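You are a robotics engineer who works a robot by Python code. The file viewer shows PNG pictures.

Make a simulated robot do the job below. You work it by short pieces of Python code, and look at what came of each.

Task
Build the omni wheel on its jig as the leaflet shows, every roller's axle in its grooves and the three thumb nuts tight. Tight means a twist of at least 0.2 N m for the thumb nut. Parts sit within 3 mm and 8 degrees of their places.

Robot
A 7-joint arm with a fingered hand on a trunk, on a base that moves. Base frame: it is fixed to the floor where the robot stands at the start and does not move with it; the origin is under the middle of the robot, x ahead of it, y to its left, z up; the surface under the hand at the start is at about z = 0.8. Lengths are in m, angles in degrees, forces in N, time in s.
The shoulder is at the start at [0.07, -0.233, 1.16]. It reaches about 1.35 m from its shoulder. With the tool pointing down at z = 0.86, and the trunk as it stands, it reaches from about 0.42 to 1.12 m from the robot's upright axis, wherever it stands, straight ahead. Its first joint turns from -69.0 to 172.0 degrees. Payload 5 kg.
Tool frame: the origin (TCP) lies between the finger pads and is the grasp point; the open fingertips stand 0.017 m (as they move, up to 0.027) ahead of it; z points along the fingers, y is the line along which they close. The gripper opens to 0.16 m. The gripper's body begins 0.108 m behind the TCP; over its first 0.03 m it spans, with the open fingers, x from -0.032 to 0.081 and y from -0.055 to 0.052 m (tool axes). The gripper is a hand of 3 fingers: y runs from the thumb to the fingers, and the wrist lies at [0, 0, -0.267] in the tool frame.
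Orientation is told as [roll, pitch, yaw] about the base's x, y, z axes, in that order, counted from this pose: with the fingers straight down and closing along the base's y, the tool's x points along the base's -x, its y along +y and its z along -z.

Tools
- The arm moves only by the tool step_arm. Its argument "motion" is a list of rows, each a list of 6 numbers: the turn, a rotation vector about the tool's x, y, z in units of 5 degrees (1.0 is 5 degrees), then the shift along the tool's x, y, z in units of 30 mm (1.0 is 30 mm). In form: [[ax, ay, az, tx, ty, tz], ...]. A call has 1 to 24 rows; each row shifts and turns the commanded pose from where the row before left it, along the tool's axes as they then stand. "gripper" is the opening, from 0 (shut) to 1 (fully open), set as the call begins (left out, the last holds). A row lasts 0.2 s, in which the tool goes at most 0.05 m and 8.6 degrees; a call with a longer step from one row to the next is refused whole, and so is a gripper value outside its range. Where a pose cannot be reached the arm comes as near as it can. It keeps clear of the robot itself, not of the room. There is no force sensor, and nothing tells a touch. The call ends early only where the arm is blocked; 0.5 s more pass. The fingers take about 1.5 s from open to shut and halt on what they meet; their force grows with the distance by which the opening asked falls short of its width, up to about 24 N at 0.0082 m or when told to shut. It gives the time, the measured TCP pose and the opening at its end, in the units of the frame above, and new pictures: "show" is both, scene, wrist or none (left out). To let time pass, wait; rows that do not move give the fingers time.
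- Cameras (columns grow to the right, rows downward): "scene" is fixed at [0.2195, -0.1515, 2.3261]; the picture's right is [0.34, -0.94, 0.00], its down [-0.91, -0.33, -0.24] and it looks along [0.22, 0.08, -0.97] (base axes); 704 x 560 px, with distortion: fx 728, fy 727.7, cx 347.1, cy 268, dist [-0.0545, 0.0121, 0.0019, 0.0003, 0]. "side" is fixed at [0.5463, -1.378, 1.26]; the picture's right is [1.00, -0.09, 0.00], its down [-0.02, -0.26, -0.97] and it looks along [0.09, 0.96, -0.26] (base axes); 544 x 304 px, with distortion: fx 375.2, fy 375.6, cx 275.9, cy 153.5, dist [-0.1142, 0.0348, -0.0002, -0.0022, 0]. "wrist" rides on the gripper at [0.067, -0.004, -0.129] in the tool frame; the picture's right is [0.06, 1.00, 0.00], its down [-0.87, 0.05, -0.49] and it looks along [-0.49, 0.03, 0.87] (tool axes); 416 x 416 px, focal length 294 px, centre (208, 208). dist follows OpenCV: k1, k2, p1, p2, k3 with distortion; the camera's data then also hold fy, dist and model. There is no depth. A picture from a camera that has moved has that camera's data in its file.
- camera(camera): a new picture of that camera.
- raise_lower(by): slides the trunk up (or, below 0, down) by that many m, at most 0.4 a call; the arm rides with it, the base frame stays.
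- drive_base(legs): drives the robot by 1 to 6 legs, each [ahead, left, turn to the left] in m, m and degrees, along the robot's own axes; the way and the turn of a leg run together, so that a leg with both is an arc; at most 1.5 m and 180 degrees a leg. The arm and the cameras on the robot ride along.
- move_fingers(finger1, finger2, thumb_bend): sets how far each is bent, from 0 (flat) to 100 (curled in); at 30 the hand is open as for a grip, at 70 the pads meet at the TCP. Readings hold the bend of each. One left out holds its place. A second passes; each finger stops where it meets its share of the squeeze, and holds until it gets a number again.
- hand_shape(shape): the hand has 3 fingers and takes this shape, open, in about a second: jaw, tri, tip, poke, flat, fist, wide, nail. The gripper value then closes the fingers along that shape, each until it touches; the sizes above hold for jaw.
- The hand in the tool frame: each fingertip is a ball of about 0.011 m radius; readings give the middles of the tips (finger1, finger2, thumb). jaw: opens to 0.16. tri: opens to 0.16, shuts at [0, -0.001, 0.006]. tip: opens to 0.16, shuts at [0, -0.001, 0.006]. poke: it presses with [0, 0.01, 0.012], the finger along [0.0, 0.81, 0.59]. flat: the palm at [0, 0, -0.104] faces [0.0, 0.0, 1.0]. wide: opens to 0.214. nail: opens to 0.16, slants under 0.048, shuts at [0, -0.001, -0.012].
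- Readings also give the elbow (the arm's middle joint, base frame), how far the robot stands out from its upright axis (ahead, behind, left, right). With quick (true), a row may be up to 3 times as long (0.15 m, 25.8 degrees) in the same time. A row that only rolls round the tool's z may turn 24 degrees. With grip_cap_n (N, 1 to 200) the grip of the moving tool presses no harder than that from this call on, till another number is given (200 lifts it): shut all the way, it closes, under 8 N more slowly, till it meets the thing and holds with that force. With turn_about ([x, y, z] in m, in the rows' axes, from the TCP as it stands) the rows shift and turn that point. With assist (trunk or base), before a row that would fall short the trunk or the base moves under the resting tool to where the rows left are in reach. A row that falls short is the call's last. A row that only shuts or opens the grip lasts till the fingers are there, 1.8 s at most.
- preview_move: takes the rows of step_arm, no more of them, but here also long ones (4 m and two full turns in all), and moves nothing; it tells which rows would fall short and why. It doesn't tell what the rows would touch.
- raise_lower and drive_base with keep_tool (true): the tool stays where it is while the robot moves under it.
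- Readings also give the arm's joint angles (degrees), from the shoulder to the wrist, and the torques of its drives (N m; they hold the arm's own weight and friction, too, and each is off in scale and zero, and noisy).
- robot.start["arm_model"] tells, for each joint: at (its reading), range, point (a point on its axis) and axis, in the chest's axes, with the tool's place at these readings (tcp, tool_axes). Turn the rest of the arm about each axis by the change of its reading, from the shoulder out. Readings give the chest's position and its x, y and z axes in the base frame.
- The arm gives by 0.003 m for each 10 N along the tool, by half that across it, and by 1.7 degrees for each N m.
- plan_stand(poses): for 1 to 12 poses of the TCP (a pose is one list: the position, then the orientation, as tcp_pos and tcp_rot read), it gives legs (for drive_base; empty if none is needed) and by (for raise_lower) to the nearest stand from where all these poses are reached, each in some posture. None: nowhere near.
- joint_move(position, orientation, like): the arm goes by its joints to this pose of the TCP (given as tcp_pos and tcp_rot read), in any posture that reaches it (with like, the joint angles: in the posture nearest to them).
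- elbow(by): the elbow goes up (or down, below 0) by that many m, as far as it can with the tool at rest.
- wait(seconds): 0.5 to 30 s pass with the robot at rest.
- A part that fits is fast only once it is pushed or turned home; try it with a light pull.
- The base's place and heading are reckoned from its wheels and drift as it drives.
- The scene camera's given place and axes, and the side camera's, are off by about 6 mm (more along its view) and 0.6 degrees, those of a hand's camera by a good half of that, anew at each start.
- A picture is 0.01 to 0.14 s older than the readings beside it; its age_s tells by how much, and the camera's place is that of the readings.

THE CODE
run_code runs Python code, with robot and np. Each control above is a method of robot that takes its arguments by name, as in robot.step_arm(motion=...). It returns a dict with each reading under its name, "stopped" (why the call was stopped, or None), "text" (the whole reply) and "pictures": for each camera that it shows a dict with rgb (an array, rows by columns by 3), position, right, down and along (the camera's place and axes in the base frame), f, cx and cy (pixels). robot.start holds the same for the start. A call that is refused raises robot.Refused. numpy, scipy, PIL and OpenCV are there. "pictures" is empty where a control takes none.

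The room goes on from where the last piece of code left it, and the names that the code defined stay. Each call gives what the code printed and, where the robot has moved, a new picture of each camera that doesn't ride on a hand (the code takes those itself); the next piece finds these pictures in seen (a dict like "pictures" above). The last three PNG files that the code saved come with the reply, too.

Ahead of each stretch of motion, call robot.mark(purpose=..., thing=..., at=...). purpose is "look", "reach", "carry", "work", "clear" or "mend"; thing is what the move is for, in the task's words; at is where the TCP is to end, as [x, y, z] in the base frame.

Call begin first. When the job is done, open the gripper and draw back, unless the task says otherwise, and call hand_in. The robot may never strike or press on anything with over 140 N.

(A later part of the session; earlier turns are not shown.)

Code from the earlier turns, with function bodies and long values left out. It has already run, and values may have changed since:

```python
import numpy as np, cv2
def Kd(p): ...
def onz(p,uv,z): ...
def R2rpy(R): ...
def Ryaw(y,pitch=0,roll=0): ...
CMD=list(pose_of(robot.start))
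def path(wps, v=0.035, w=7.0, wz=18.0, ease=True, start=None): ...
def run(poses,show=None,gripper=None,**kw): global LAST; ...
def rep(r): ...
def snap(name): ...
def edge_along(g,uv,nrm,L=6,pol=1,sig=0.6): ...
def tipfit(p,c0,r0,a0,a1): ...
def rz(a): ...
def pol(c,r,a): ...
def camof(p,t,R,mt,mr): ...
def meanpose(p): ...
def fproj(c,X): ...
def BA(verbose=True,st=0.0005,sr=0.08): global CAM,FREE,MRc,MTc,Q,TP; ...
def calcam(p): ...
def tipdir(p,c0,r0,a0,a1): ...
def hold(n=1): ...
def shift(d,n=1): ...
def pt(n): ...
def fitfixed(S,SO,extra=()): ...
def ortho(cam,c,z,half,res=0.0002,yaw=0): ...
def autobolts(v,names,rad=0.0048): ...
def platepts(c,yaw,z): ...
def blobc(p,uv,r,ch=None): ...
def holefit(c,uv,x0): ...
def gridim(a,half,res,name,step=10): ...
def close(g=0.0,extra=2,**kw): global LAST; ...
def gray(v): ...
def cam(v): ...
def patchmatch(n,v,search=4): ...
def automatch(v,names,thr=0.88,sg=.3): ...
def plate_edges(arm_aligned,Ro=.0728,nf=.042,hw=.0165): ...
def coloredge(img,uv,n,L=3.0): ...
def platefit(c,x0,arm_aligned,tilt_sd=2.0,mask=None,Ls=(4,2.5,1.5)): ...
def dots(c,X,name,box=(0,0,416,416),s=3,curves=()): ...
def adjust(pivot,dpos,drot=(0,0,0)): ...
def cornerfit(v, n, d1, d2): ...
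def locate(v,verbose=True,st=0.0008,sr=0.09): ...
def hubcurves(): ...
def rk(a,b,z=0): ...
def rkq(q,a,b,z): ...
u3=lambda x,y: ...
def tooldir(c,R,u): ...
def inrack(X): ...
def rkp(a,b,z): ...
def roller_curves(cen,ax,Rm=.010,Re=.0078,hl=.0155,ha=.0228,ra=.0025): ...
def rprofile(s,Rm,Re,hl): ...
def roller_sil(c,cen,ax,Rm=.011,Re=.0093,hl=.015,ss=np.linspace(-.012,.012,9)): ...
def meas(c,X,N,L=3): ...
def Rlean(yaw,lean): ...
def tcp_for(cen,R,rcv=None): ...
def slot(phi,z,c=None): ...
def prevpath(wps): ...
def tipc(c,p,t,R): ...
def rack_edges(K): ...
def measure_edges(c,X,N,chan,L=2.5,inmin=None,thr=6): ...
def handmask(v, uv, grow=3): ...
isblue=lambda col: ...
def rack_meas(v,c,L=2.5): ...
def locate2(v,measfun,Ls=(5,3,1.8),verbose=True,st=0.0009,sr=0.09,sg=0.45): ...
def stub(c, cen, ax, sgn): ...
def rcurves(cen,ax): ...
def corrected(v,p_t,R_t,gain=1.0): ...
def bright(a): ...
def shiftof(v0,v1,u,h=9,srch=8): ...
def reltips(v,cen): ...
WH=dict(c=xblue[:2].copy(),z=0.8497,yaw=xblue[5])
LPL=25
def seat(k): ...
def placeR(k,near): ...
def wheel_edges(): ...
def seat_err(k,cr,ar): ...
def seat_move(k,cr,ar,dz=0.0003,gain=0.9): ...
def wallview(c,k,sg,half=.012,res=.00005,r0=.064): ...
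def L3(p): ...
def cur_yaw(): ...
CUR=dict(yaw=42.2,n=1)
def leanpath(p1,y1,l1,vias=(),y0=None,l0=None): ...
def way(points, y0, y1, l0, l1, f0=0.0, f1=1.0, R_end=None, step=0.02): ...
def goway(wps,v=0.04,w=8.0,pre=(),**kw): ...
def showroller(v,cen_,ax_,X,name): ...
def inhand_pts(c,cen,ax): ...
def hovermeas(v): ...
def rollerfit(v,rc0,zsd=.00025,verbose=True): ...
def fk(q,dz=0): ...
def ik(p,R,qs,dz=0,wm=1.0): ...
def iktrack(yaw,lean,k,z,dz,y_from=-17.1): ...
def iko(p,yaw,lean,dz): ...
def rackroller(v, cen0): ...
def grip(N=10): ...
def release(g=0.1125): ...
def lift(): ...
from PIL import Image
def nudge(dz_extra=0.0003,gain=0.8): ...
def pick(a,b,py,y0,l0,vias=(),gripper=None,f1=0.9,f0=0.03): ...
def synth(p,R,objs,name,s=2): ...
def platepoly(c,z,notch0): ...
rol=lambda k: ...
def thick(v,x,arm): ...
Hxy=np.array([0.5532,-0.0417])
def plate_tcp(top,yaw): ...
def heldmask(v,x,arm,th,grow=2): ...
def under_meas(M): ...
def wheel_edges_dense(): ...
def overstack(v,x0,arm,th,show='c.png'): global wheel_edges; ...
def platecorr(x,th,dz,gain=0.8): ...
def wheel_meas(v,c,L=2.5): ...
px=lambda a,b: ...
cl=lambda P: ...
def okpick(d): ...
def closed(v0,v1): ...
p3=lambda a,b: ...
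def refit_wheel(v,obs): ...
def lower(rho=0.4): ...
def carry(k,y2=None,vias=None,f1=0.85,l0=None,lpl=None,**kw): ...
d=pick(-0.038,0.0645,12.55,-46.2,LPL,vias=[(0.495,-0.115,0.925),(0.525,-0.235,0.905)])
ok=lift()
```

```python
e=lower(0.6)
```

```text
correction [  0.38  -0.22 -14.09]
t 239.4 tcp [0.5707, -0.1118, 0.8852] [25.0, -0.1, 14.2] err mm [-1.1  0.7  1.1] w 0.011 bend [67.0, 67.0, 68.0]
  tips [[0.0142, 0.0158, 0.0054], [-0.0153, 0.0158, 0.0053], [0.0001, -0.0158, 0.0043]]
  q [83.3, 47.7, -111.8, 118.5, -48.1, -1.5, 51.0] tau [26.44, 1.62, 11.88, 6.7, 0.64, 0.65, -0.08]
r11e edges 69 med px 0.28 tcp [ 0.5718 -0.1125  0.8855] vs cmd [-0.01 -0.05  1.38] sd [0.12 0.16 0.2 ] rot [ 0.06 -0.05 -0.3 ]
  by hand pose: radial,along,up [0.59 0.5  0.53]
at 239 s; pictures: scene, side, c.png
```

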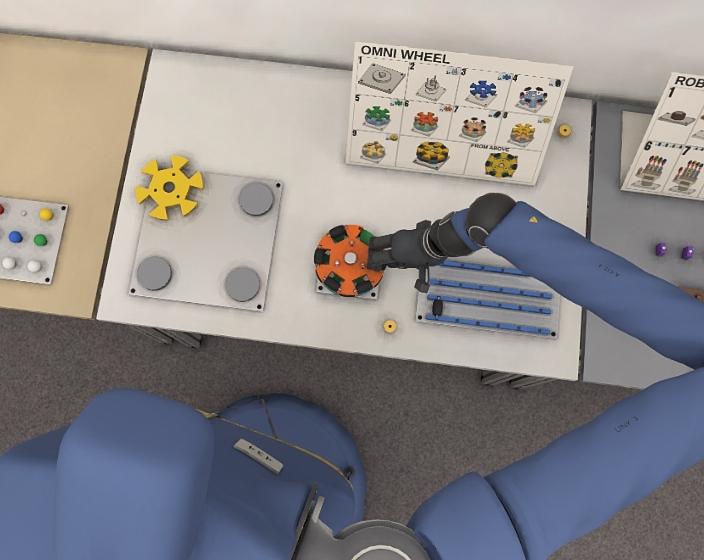

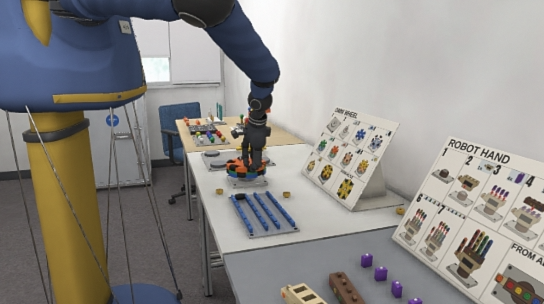

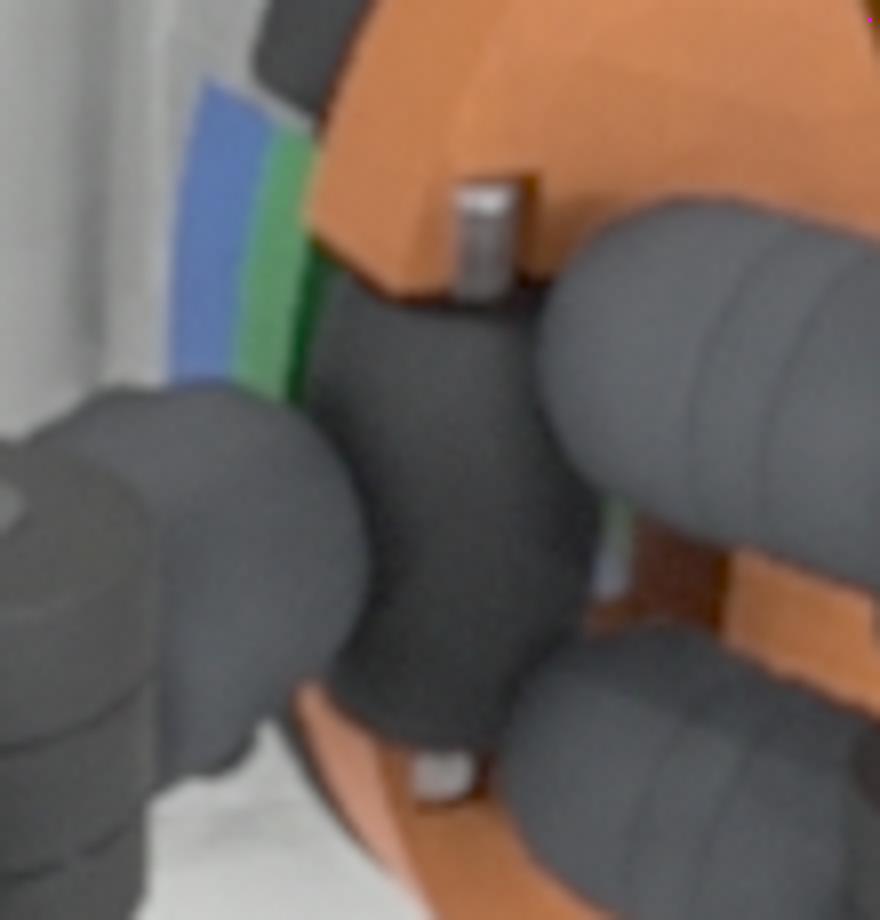

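```python
release()
CUR['dest']=tcp_for(seat(5),Rlean(74.44,LPL))
d=pick(-0.038,0.1075,12.55,14.44,LPL,vias=[(0.568,-0.15,0.92),(0.54,-0.225,0.895)])
if okpick(d): grip()
```

```text
r11f edges 83 med px 0.37 tcp [ 0.5748 -0.1235  0.9094] vs cmd [-0.04  0.61  0.29] sd [0.14 0.2  0.31] rot [-0.02 -0.06 -0.24]
t 243.5 tcp [0.5288, -0.2533, 0.8501] [22.9, -0.2, 12.8] err mm [-1.7 -2.   0.3] w 0.0176 bend [66.0, 65.0, 66.0]
  tips [[0.0152, 0.0186, 0.0069], [-0.0155, 0.0205, 0.0063], [0.0003, -0.0212, 0.005]]
  q [82.3, 61.3, -116.2, 120.0, -47.1, -2.0, 39.2] tau [22.25, 3.19, 11.86, 6.86, 0.83, 0.66, 0.03]
r12a edges 85 med px 0.23 tcp [ 0.5291 -0.2523  0.8496] vs cmd [-1.38 -1.01 -0.2 ] sd [0.11 0.15 0.23] rot [ 0.07 -0.18  0.26]
  roller along -0.1 sideways [0.06 0.03] 12
r12b edges 73 med px 0.21 tcp [ 0.5316 -0.2514  0.8319] vs cmd [ 0.14 -0.78  1.77] sd [0.12 0.11 0.18] rot [ 0.08 -0.34 -0.18]
  off target [ 0.97 -0.17  0.02] tau [21.06, 2.3, 10.05, 7.24, 0.7, 0.45, 0.05]
  tips rel [[-14.2, 12.7, 15.1], [16.5, 14.0, 16.5], [0.2, -23.8, 3.2]]
t 245.9 tcp [0.5317, -0.2514, 0.8317] [23.2, -0.1, 12.3] err mm [ 0.3 -0.8  1.6] w 0.012 bend [66.0, 67.0, 67.0]
  tips [[0.0154, 0.0175, 0.0066], [-0.0145, 0.0172, 0.0061], [-0.0004, -0.0171, 0.0043]]
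  q [80.5, 60.5, -116.2, 118.3, -45.7, -2.3, 38.5] tau [20.94, 2.96, 10.64, 6.79, 0.49, 0.36, 0.0]
r12c edges 70 med px 0.22 tcp [ 0.5317 -0.2512  0.8314] vs cmd [ 0.27 -0.6   1.34] sd [0.12 0.13 0.2 ] rot [ 0.32 -0.2  -0.14]
  tips rel [[-14.2, 11.7, 14.6], [15.7, 11.0, 15.1], [1.4, -21.1, 3.1]]
  roller in hand [ 1.02  1.25 15.52] yaw,tilt,ds,db [-1.07  0.04 -0.77  0.02] res [-0.6, -0.1, 0.0, None, 0.6, 0.0, -0.3, 0.5]
  width over expected -1.0 in groove 0.2
at 246 s; pictures: scene, side, c.png, a.png
```

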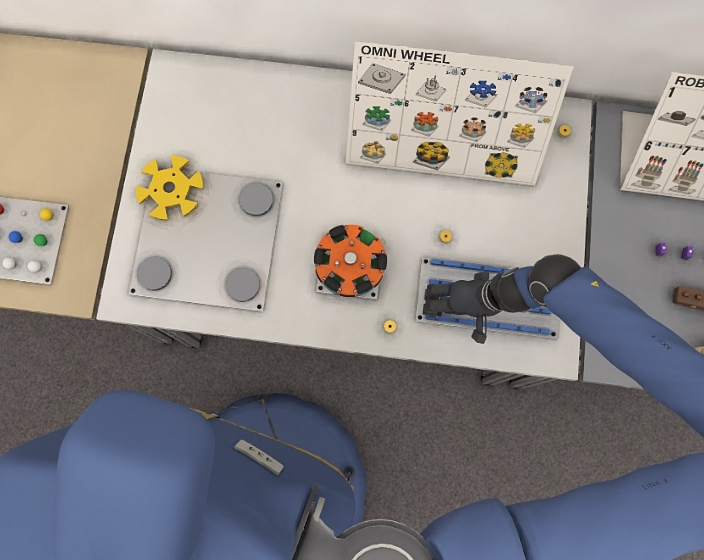

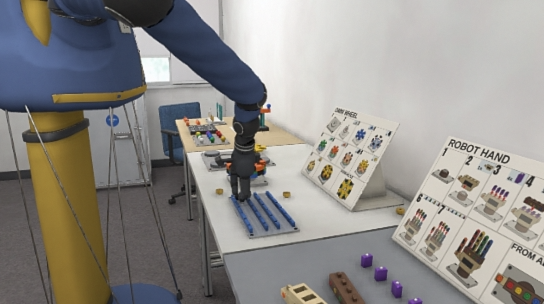

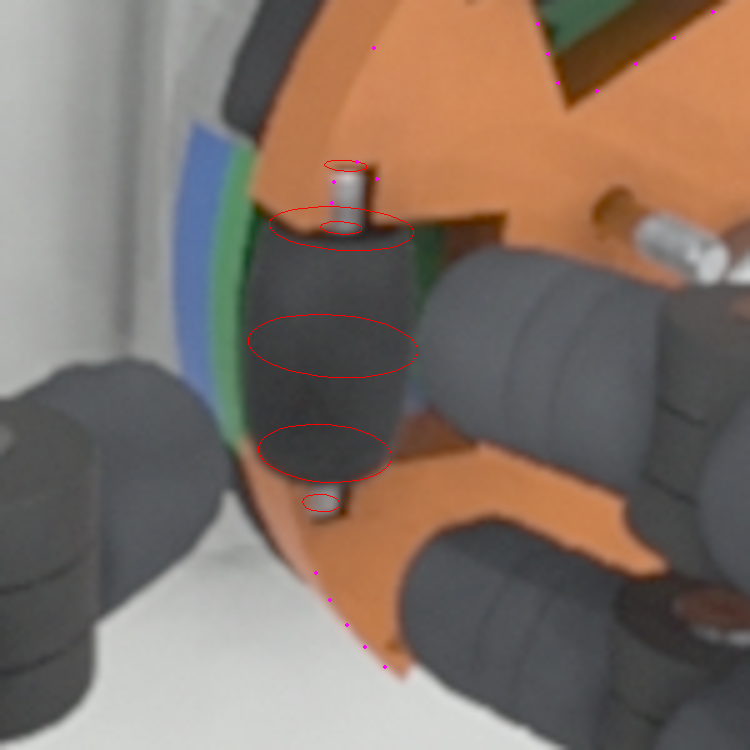

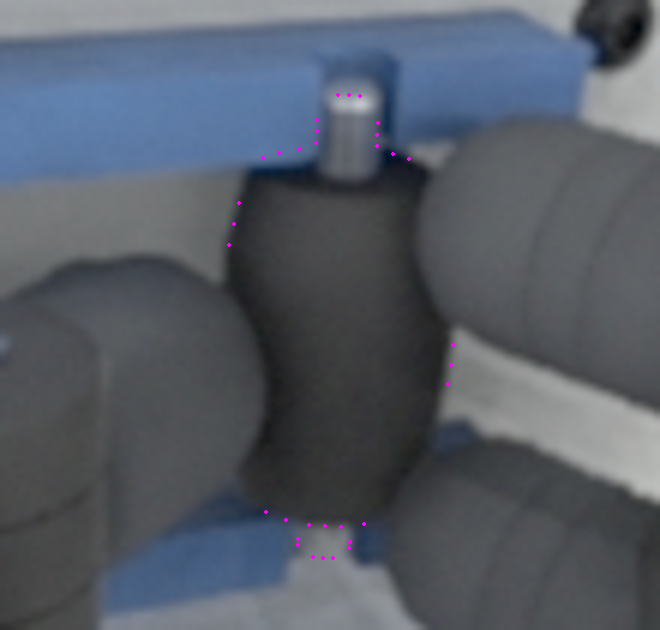

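```python
ok=lift(); print(ok)
if ok: e=carry(5,y2=74.44,vias=[(0.575,-0.19,0.905),(0.628,-0.085,0.925)])
```

```text
t 247.2 tcp [0.5327, -0.2502, 0.837] [23.1, -0.2, 12.3] err mm [ 1.2  0.6 -1.1] w 0.0119 bend [67.0, 67.0, 67.0]
  tips [[0.0154, 0.0174, 0.0058], [-0.0145, 0.0172, 0.0061], [-0.0004, -0.0171, 0.0043]]
  q [80.9, 60.8, -115.9, 118.9, -46.3, -2.4, 38.9] tau [22.18, 3.5, 11.06, 6.44, 0.68, 0.83, 0.04]
r12g edges 73 med px 0.22 tcp [ 0.5317 -0.2515  0.8376] vs cmd [ 0.21 -0.64 -0.47] sd [0.11 0.13 0.21] rot [ 0.22 -0.3  -0.16]
  roller in hand [ 1.38  0.9  15.49] yaw,tilt,ds,db [-0.5   0.    0.5   0.12] res [0.7, -0.9, -0.0, None, -0.0, -0.1, -0.1, 0.1]
  tips closed by mm -0.22
True
t 250.1 tcp [0.6222, -0.0596, 0.8977] [24.9, -0.1, 74.1] err mm [-0.3  0.5 -0.3] w 0.0119 bend [67.0, 67.0, 67.0]
  tips [[0.0154, 0.0174, 0.0058], [-0.0145, 0.0172, 0.0061], [-0.0004, -0.0171, 0.0043]]
  q [90.1, 25.0, -117.2, 98.4, -63.9, 20.9, -1.9] tau [35.6, 0.19, 13.53, 4.19, 0.13, 0.91, 0.09]
  tips closed by readings 0.0
r12d edges 68 med px 0.24 tcp [ 0.6239 -0.0596  0.8991] vs cmd [1.35 0.48 1.1 ] sd [0.16 0.13 0.24] rot [ 0.05 -0.07 -0.3 ]
  roller in hand [ 1.33  0.72 15.54] yaw,tilt,ds,db [-1.42 -0.06 -0.03 -0.08] res [0.4, -0.3, 0.7, -0.2, -0.7, 0.3, 0.2, 0.1]
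  radial,along,up,yaw,tilt [ 1.41  0.64 14.17  0.97  0.71]
at 250 s; pictures: scene, side, a.png, b.png
```

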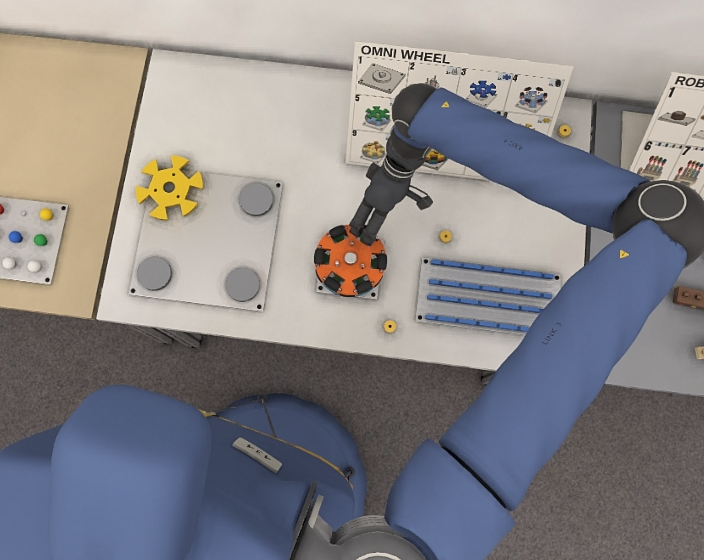

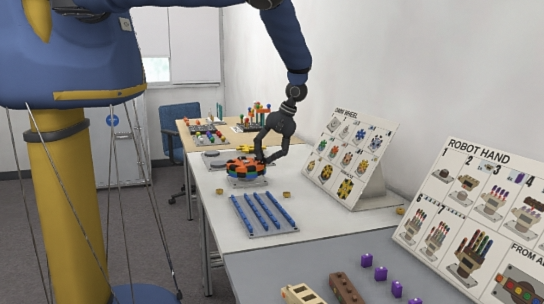

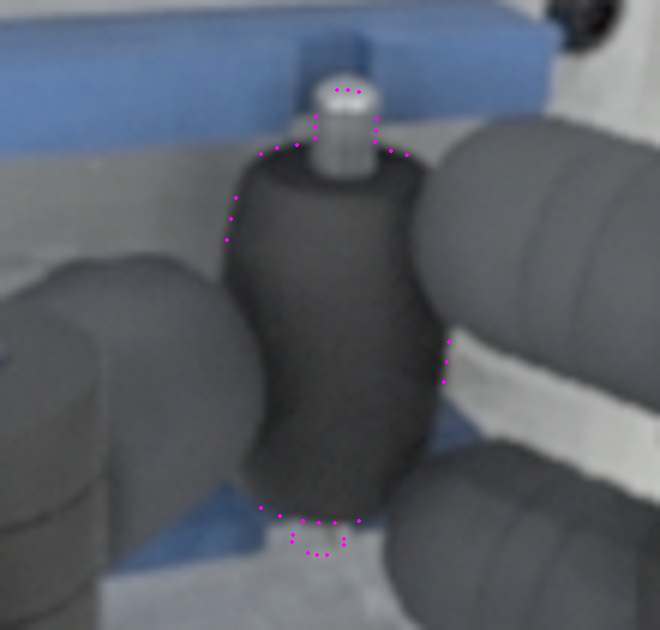

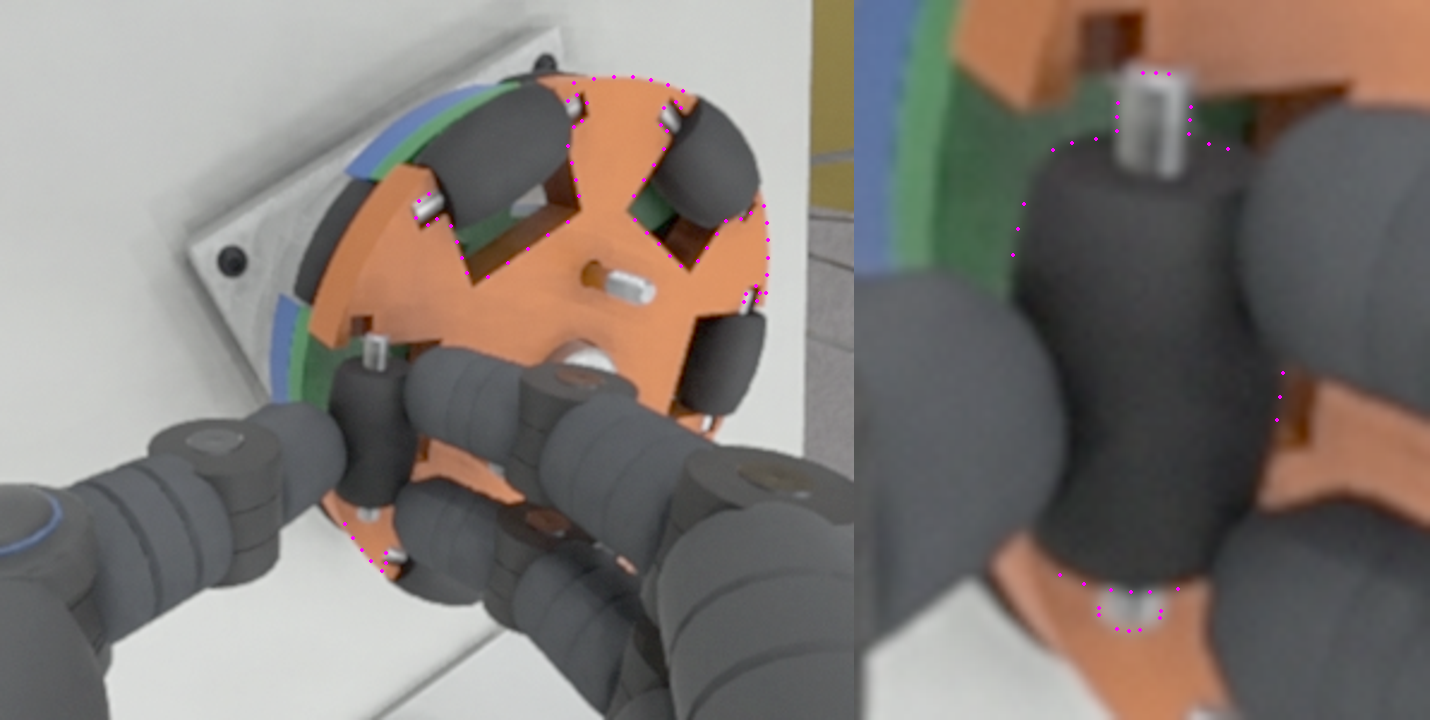

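```python
e=lower(0.55)
```

```text
correction [ -0.92  -0.22 -14.12]
t 251.5 tcp [0.6233, -0.0588, 0.8861] [25.1, -0.1, 73.7] err mm [1.7 1.6 2.3] w 0.0104 bend [69.0, 69.0, 68.0]
  tips [[0.0145, 0.0126, 0.0054], [-0.0149, 0.0134, 0.0049], [0.0004, -0.0123, 0.0028]]
  q [89.2, 25.0, -117.3, 97.6, -63.5, 20.4, -2.0] tau [31.91, 0.51, 10.58, 3.86, -0.05, 0.19, 0.03]
r12e edges 79 med px 0.39 tcp [ 0.6234 -0.0599  0.8872] vs cmd [1.85 0.47 3.36] sd [0.17 0.15 0.39] rot [ 0.03 -0.29 -0.02]
  by hand pose: radial,along,up [1.11 0.29 2.28]
at 251 s; pictures: scene, side, c.png
```

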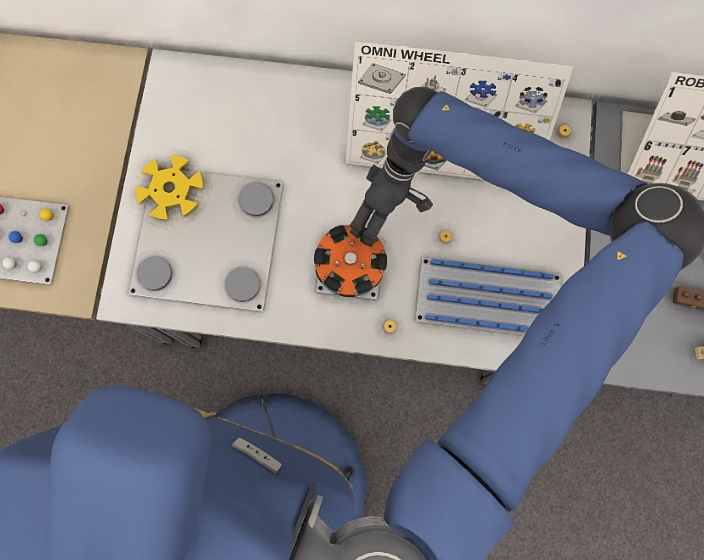

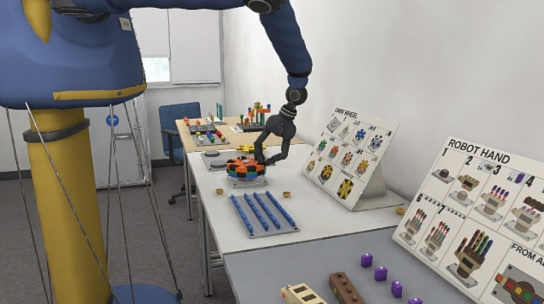

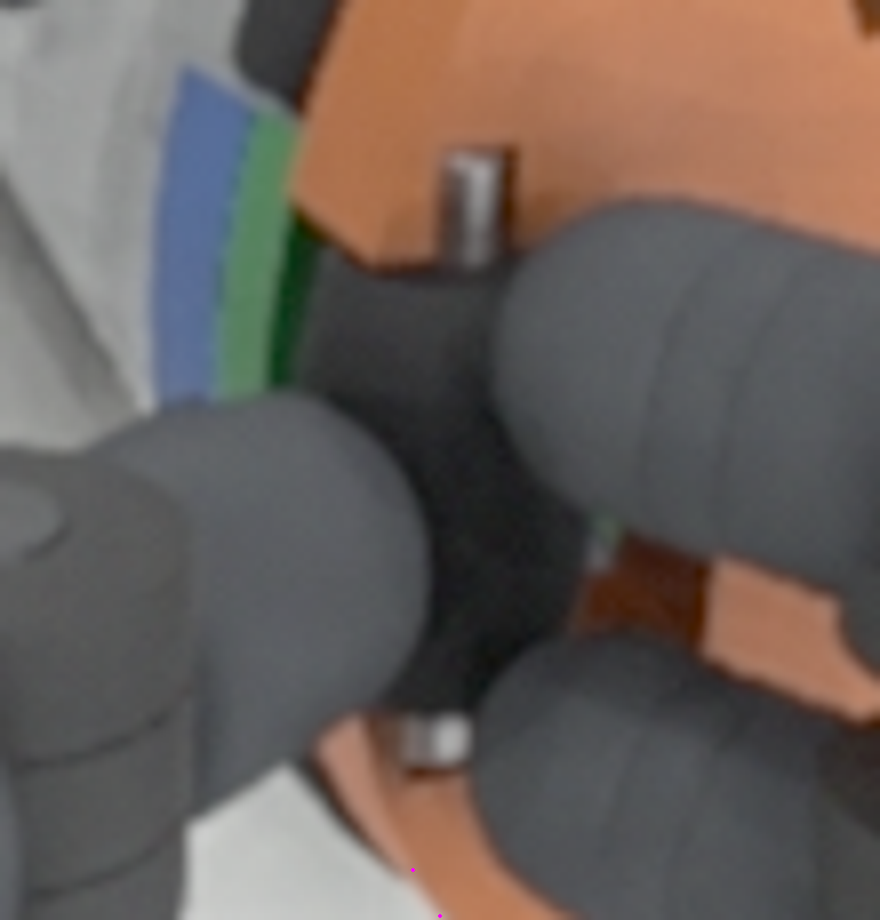

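```python
out=CUR['out']; p0=CMD[0].copy(); Rr=CMD[1].copy(); k=5
robot.mark(purpose='clear',thing='roller',at=L3(p0+out*.012+[0,0,.028]))
r=run([(p0+[0,0,.002],Rr)]*3+[(p0+[0,0,.006],Rr),(p0+out*.004+[0,0,.016],Rr),(p0+out*.012+[0,0,.028],Rr)],gripper=0.1125); v='r12f'; snap(v)
c,X=locate2(v,wheel_meas); c=dict(c); c['rgb']=bright(c['rgb']); dots(c,X,'c.png',(130,20,400,290),4,curves=sum([rcurves(seat(k),pol([0,0,0],1,WH['yaw']+60*k+90)) for k in (5,)],[]))
Image.fromarray(seen['scene']['rgb']).crop((305,210,395,305)).resize((900,950),Image.BICUBIC).save('a.png')
```

```text
r12f edges 95 med px 0.33 tcp [ 0.6347 -0.0631  0.9108] vs cmd [ 1.6   0.44 -1.06] sd [0.16 0.15 0.28] rot [ 0.09 -0.04 -0.07]
at 253 s; pictures: scene, side, c.png, a.png
```

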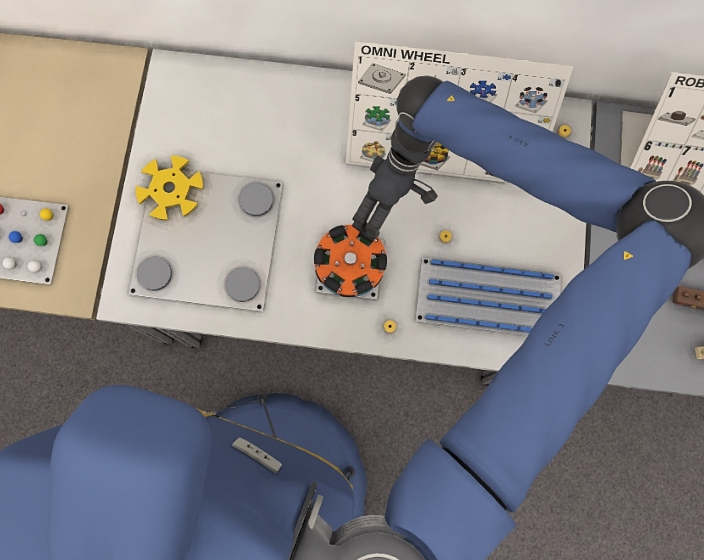

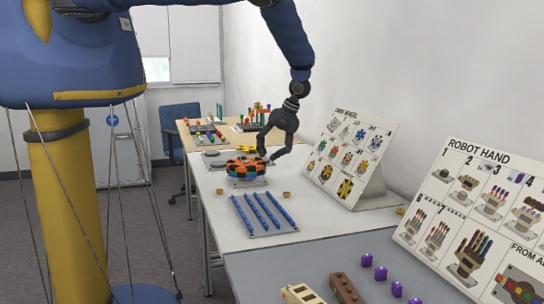

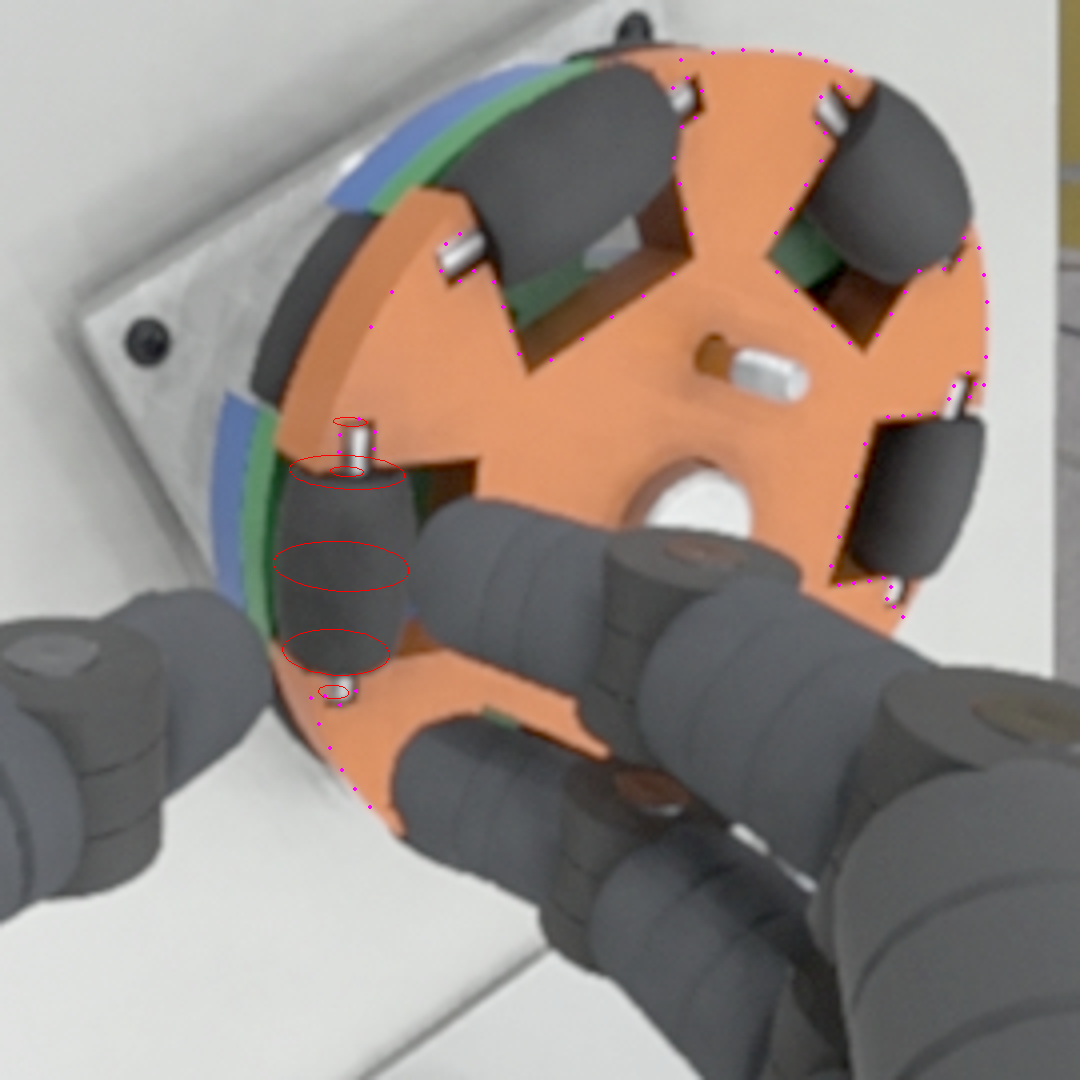

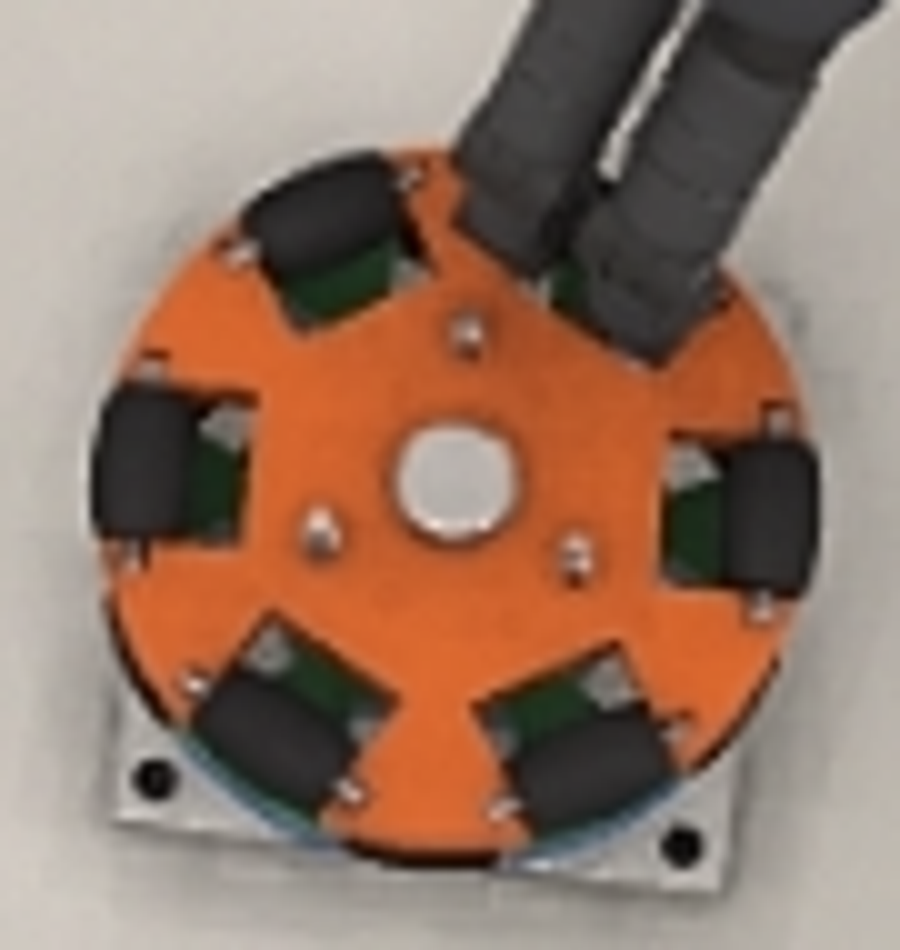

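```python
locate2('r9f',wheel_meas,verbose=False)
for v,uv in (('r12f',(327.75,114.75)),('r9f',(282.8,142.8)),('r9f',(345.2,134.5)),('r11f',(291.7,146.9))):
    P=onz(CAM[v],np.array([uv]),.8937)[0] if np.ndim(onz(CAM[v],np.array([uv]),.8937))>1 else onz(CAM[v],np.array([uv]),.8937)
    d=P[:2]-Hxy; print(v,P,(np.linalg.norm(d)*1000).round(2),(np.degrees(np.arctan2(d[1],d[0]))%120).round(2))
Y0=np.array([0.5808,0.3845,0.830])
robot.mark(purpose='reach',thing='yellow plate',at=L3(Y0))
w=way([(0.64,-0.05,0.955),(0.62,0.15,0.955),Y0+[0.003,-.03,.10],Y0+[0,0,.052]],73.7,153.7,LPL,0,0.03,0.85)
pw=path(w,v=0.04,w=8.0); s=prevpath(pw); print(len(pw),s)
if s.startswith('every'):
    r=goway(w,gripper=1.0,grip_cap_n=200); rep(r)
    snap('ye1'); locate('ye1')
    xy,Xy,Ty=platefit(CAM['ye1'],[0.581,0.385,0.8285,0,0,3.7],True,tilt_sd=.3,Ls=(6,4,2.5,1.5))
    dots(CAM['ye1'],Xy,'c.png',(0,0,416,416),2.4)
```

```text
r12f [ 0.5466 -0.0713  0.8937] 30.33 17.34
r9f [ 0.5852 -0.0342  0.8937] 32.85 13.16
r9f [ 0.5489 -0.0698  0.8937] 28.44 21.38
r11f [ 0.5457 -0.0707  0.8937] 29.97 15.52
14 every row is in reach
t 257.1 tcp [0.5817, 0.3857, 0.8798] [0.2, 0.2, 153.6] err mm [ 0.9  1.2 -2.2] w 0.1587 bend [30.0, 30.0, 30.0]
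  tips [[0.015, 0.0903, 0.0055], [-0.0153, 0.0901, 0.0062], [-0.0001, -0.0924, 0.0051]]
  q [89.9, -20.9, -116.2, 78.0, -64.6, 4.9, -53.5] tau [31.0, 0.58, 12.09, 1.36, 0.13, 0.22, -0.04]
ye1 n 0 maxres 0.0 tcp [0.5817 0.3845 0.8805] [  0.2    0.22 153.62] vs cmd [ 0.88  0.02 -1.53]
  fit [ 0.5808  0.3835  0.8286 -0.1092 -0.0356  3.3838  0.0697] n 180 med px 0.1890350700733762
at 257 s; pictures: scene, side, c.png
```

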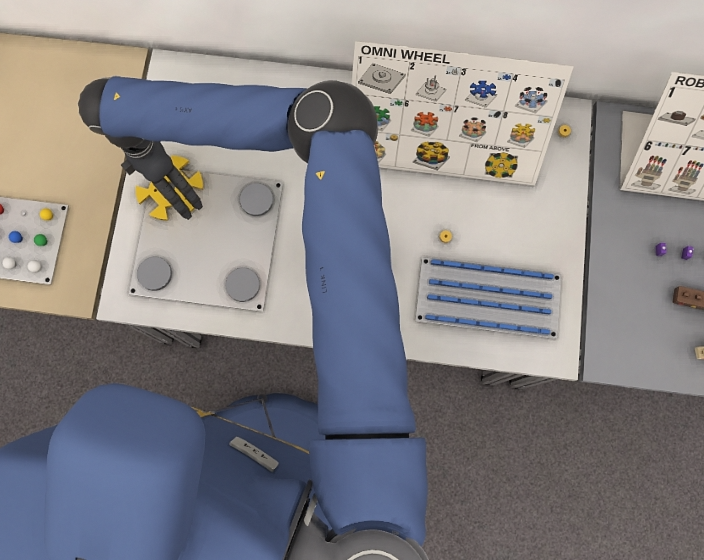

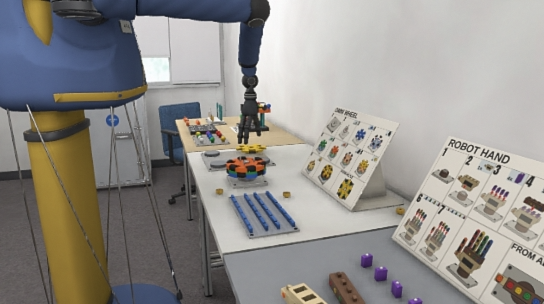

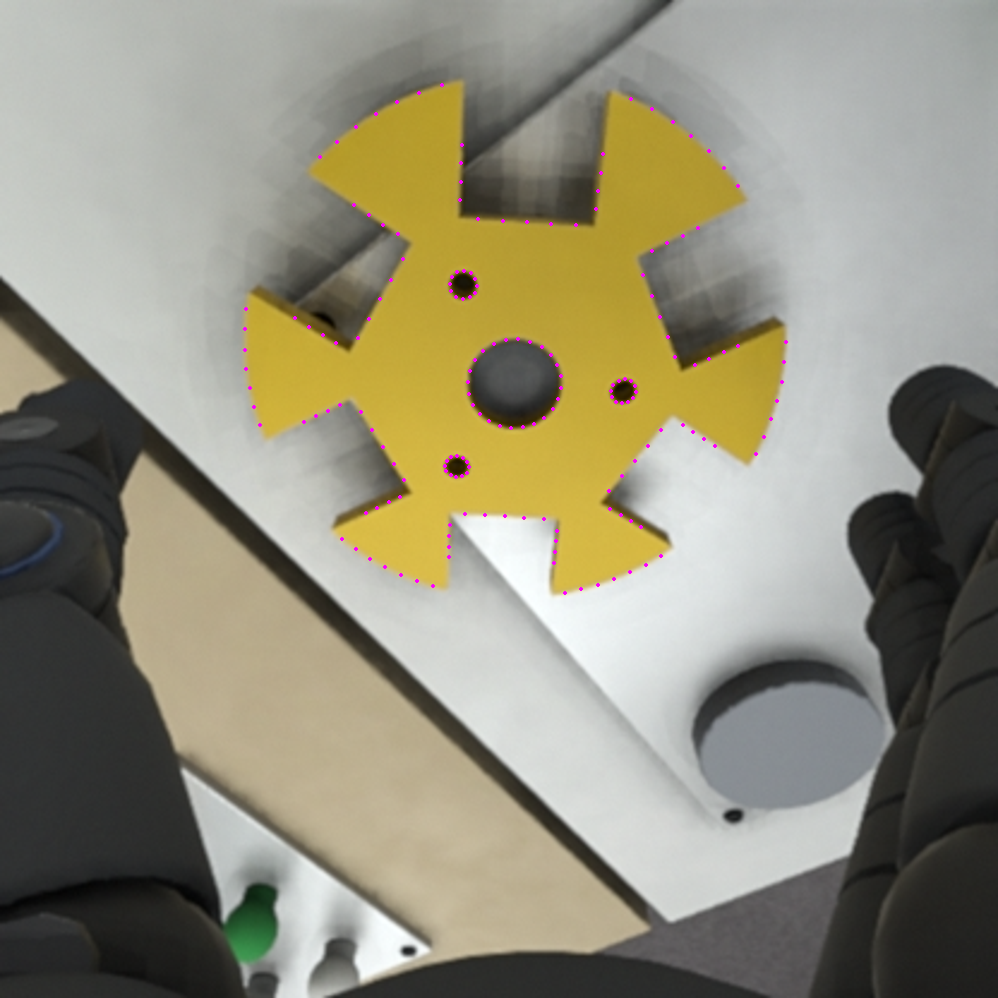

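```python
pg=np.array([xy[0],xy[1],0.8300]); Rg=Ryaw(150+xy[5])
q,Rq=corrected('ye1',pg,Rg,0.4); q[2]=pg[2]-.0003
r=run([(q+[0,0,d],Rq) for d in (.036,.02,.008,.002,0)]); rep(r)
snap('ye2'); locate('ye2')
x2,X2,T2=platefit(CAM['ye2'],xy[:6],True,tilt_sd=.3,mask=lambda P_,uv:~handmask('ye2',uv))
t,R=TP['ye2']; print('plate top centre in tool',(R.T@(x2[:3]-t)*1000).round(2))
if np.abs((R.T@(x2[:3]-t))[:2]).max()<.003 and 0.0<(R.T@(x2[:3]-t))[2]<.0035:
    r=close(extra=2); rep(r); snap('ye3'); locate('ye3')
    x3,X3,T3=platefit(CAM['ye3'],x2[:6],True,tilt_sd=2,mask=lambda P_,uv:~handmask('ye3',uv))
    t,R=TP['ye3']; print('plate top centre in tool',(R.T@(x3[:3]-t)*1000).round(2)); dots(CAM['ye3'],X3,'c.png',(0,0,416,416),2.4); print(thick('ye3',x3,True))
```

```text
t 258.5 tcp [0.5816, 0.3847, 0.8281] [0.2, 0.2, 153.6] err mm [ 1.1  1.2 -1.6] w 0.1587 bend [30.0, 30.0, 30.0]
  tips [[0.015, 0.0903, 0.0055], [-0.0153, 0.0901, 0.0062], [-0.0001, -0.0924, 0.0051]]
  q [84.5, -21.1, -116.9, 74.3, -64.9, 1.2, -56.7] tau [31.11, -2.7, 12.36, 1.15, 0.2, -0.07, 0.0]
ye2 n 0 maxres 0.0 tcp [0.5813 0.3843 0.8283] [  0.19   0.16 153.59] vs cmd [ 0.85  0.75 -1.37]
  fit [ 0.5811  0.3843  0.8281  0.1034 -0.0382  3.3936 -0.0371] n 177 med px 0.22016844411443406
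plate top centre in tool [-0.19  0.06  0.24]
t 260.4 tcp [0.5814, 0.3847, 0.8282] [0.1, 0.2, 153.6] err mm [ 0.9  1.2 -1.5] w 0.1379 bend [36.0, 36.0, 36.0]
  tips [[0.014, 0.0788, 0.0073], [-0.0149, 0.0786, 0.0069], [-0.0003, -0.0807, 0.0045]]
  q [84.5, -21.0, -116.9, 74.4, -64.8, 1.2, -56.6] tau [30.94, -2.8, 12.72, 1.5, 0.09, 0.11, -0.11]
ye3 n 0 maxres 0.0 tcp [0.5812 0.3842 0.8285] [  0.1    0.17 153.59] vs cmd [ 0.7   0.72 -1.22]
  fit [ 0.5813  0.3845  0.8286  0.11   -0.009   3.3681 -0.0685] n 164 med px 0.22044818627853535
plate top centre in tool [ 0.   -0.34 -0.1 ]
[ 6.   7.3  7.5  7.8  7.8  7.8  7.8  7.8  8.3  8.3  8.3  8.5  8.5  8.8  8.8 14.8]
at 260 s; pictures: scene, side, c.png
```

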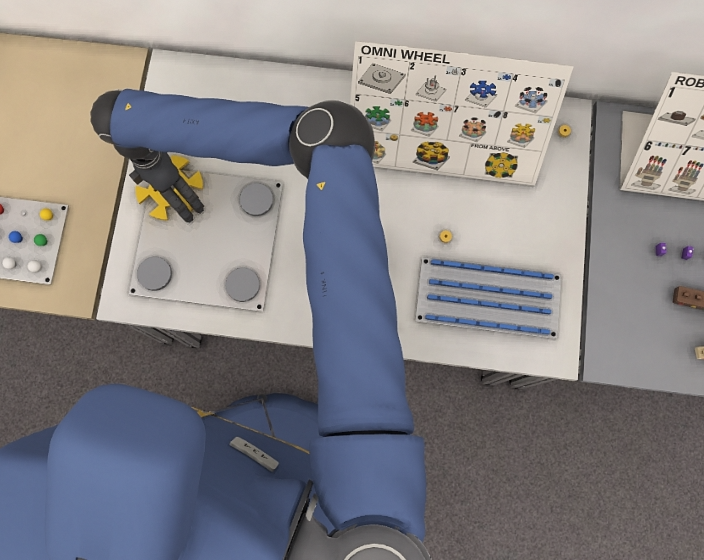

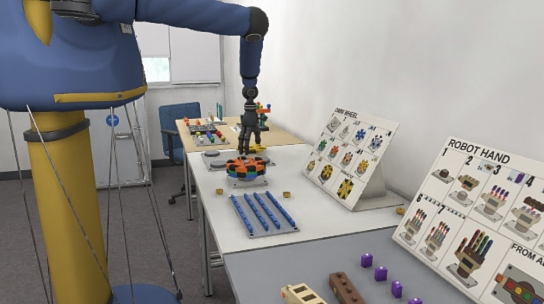

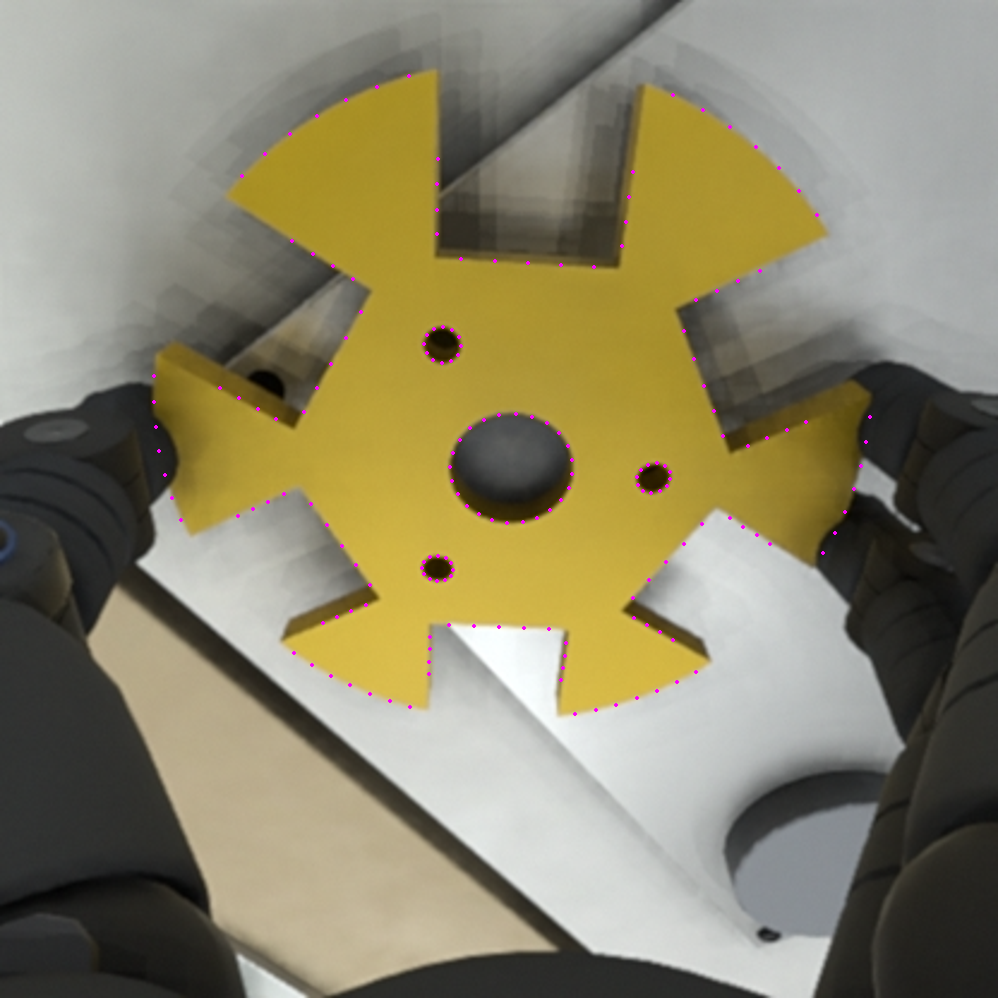

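```python
HY=14.5; Q['Hyaw']=HY; Hxy=np.array([0.5533,-0.0418]); TH=.0082
t,R=TP['ye3']; PIN=dict(p=R.T@(x3[:3]-t),R=R.T@T3)
ph,Rh=plate_tcp([*Hxy,.9065],HY); print(ph,R2rpy(Rh))
robot.mark(purpose='carry',thing='yellow plate',at=L3(ph-[0,0,.0245]))
p0=CMD[0].copy(); pre=[(p0+[0,0,d],CMD[1].copy()) for d in (.002,.008,.02)]
y0=R2rpy(CMD[1])[2]%360; y1=R2rpy(Rh)[2]%360
w=way([p0+[0,-.005,.075],np.array([.565,.16,.935]),ph+[0.003,0.03,.032],ph+[0,0,.02],ph+[0,0,.009]],y0,y1,0,0,0.2,0.85)
w=[a for a in w if not(a[0][2]<p0[2]+.021)]
r=run(pre+path(w,v=0.036,w=8.,start=pre[-1])+[(ph+[0,0,.003],Rh),(ph,Rh)]); rep(r); snap('ye4'); locate('ye4',False)
t,R=TP['ye4']; x0=np.r_[t+R@PIN['p'],0,0,HY]
x4,T4=overstack('ye4',x0,True,TH); t,R=TP['ye4']; print((R.T@(x4[:3]-t)*1000).round(2))
```

```text
[ 0.5532 -0.0421  0.9064] [  0.2045   0.2081 164.726 ]
t 265.4 tcp [0.5529, -0.0415, 0.9038] [0.4, 0.2, 164.7] err mm [-0.3  0.6 -2.6] w 0.1379 bend [36.0, 36.0, 36.0]
  tips [[0.0152, 0.0783, 0.0081], [-0.0149, 0.0786, 0.0069], [-0.0003, -0.0807, 0.0045]]
  q [94.4, 21.5, -120.3, 121.4, -63.7, -11.1, -68.4] tau [31.94, 0.1, 12.26, 4.99, 0.12, -0.21, 0.11]
  fit [ 0.5524 -0.0416  0.9048 -0.4538  0.2159 14.6522  0.075 ] n 168 med px 0.22737637493310187
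numpy/_core/fromnumeric.py:3860: RuntimeWarning: Mean of empty slice.
  return _methods._mean(a, axis=axis, dtype=dtype,
numpy/_core/_methods.py:144: RuntimeWarning: invalid value encountered in scalar divide
  ret = ret.dtype.type(ret / rcount)
ye4 edges 0 med px nan tcp [ 0.5523 -0.0419  0.9048] vs cmd [-0.93  0.25 -1.65] sd [0.9 0.9 0.9] rot [-0.25  0.07 -0.01]
  fit [ 0.5524 -0.0416  0.9048 -0.4535  0.2164 14.652   0.075 ] n 168 med px 0.22771901527801913
  bottom centre off hub mm [-0.95  0.16] bottom z 0.8966 tilt [-0.45  0.22] yaw off 0.15
[ 0.02 -0.32 -0.02]
at 265 s; pictures: scene, side, c.png
```

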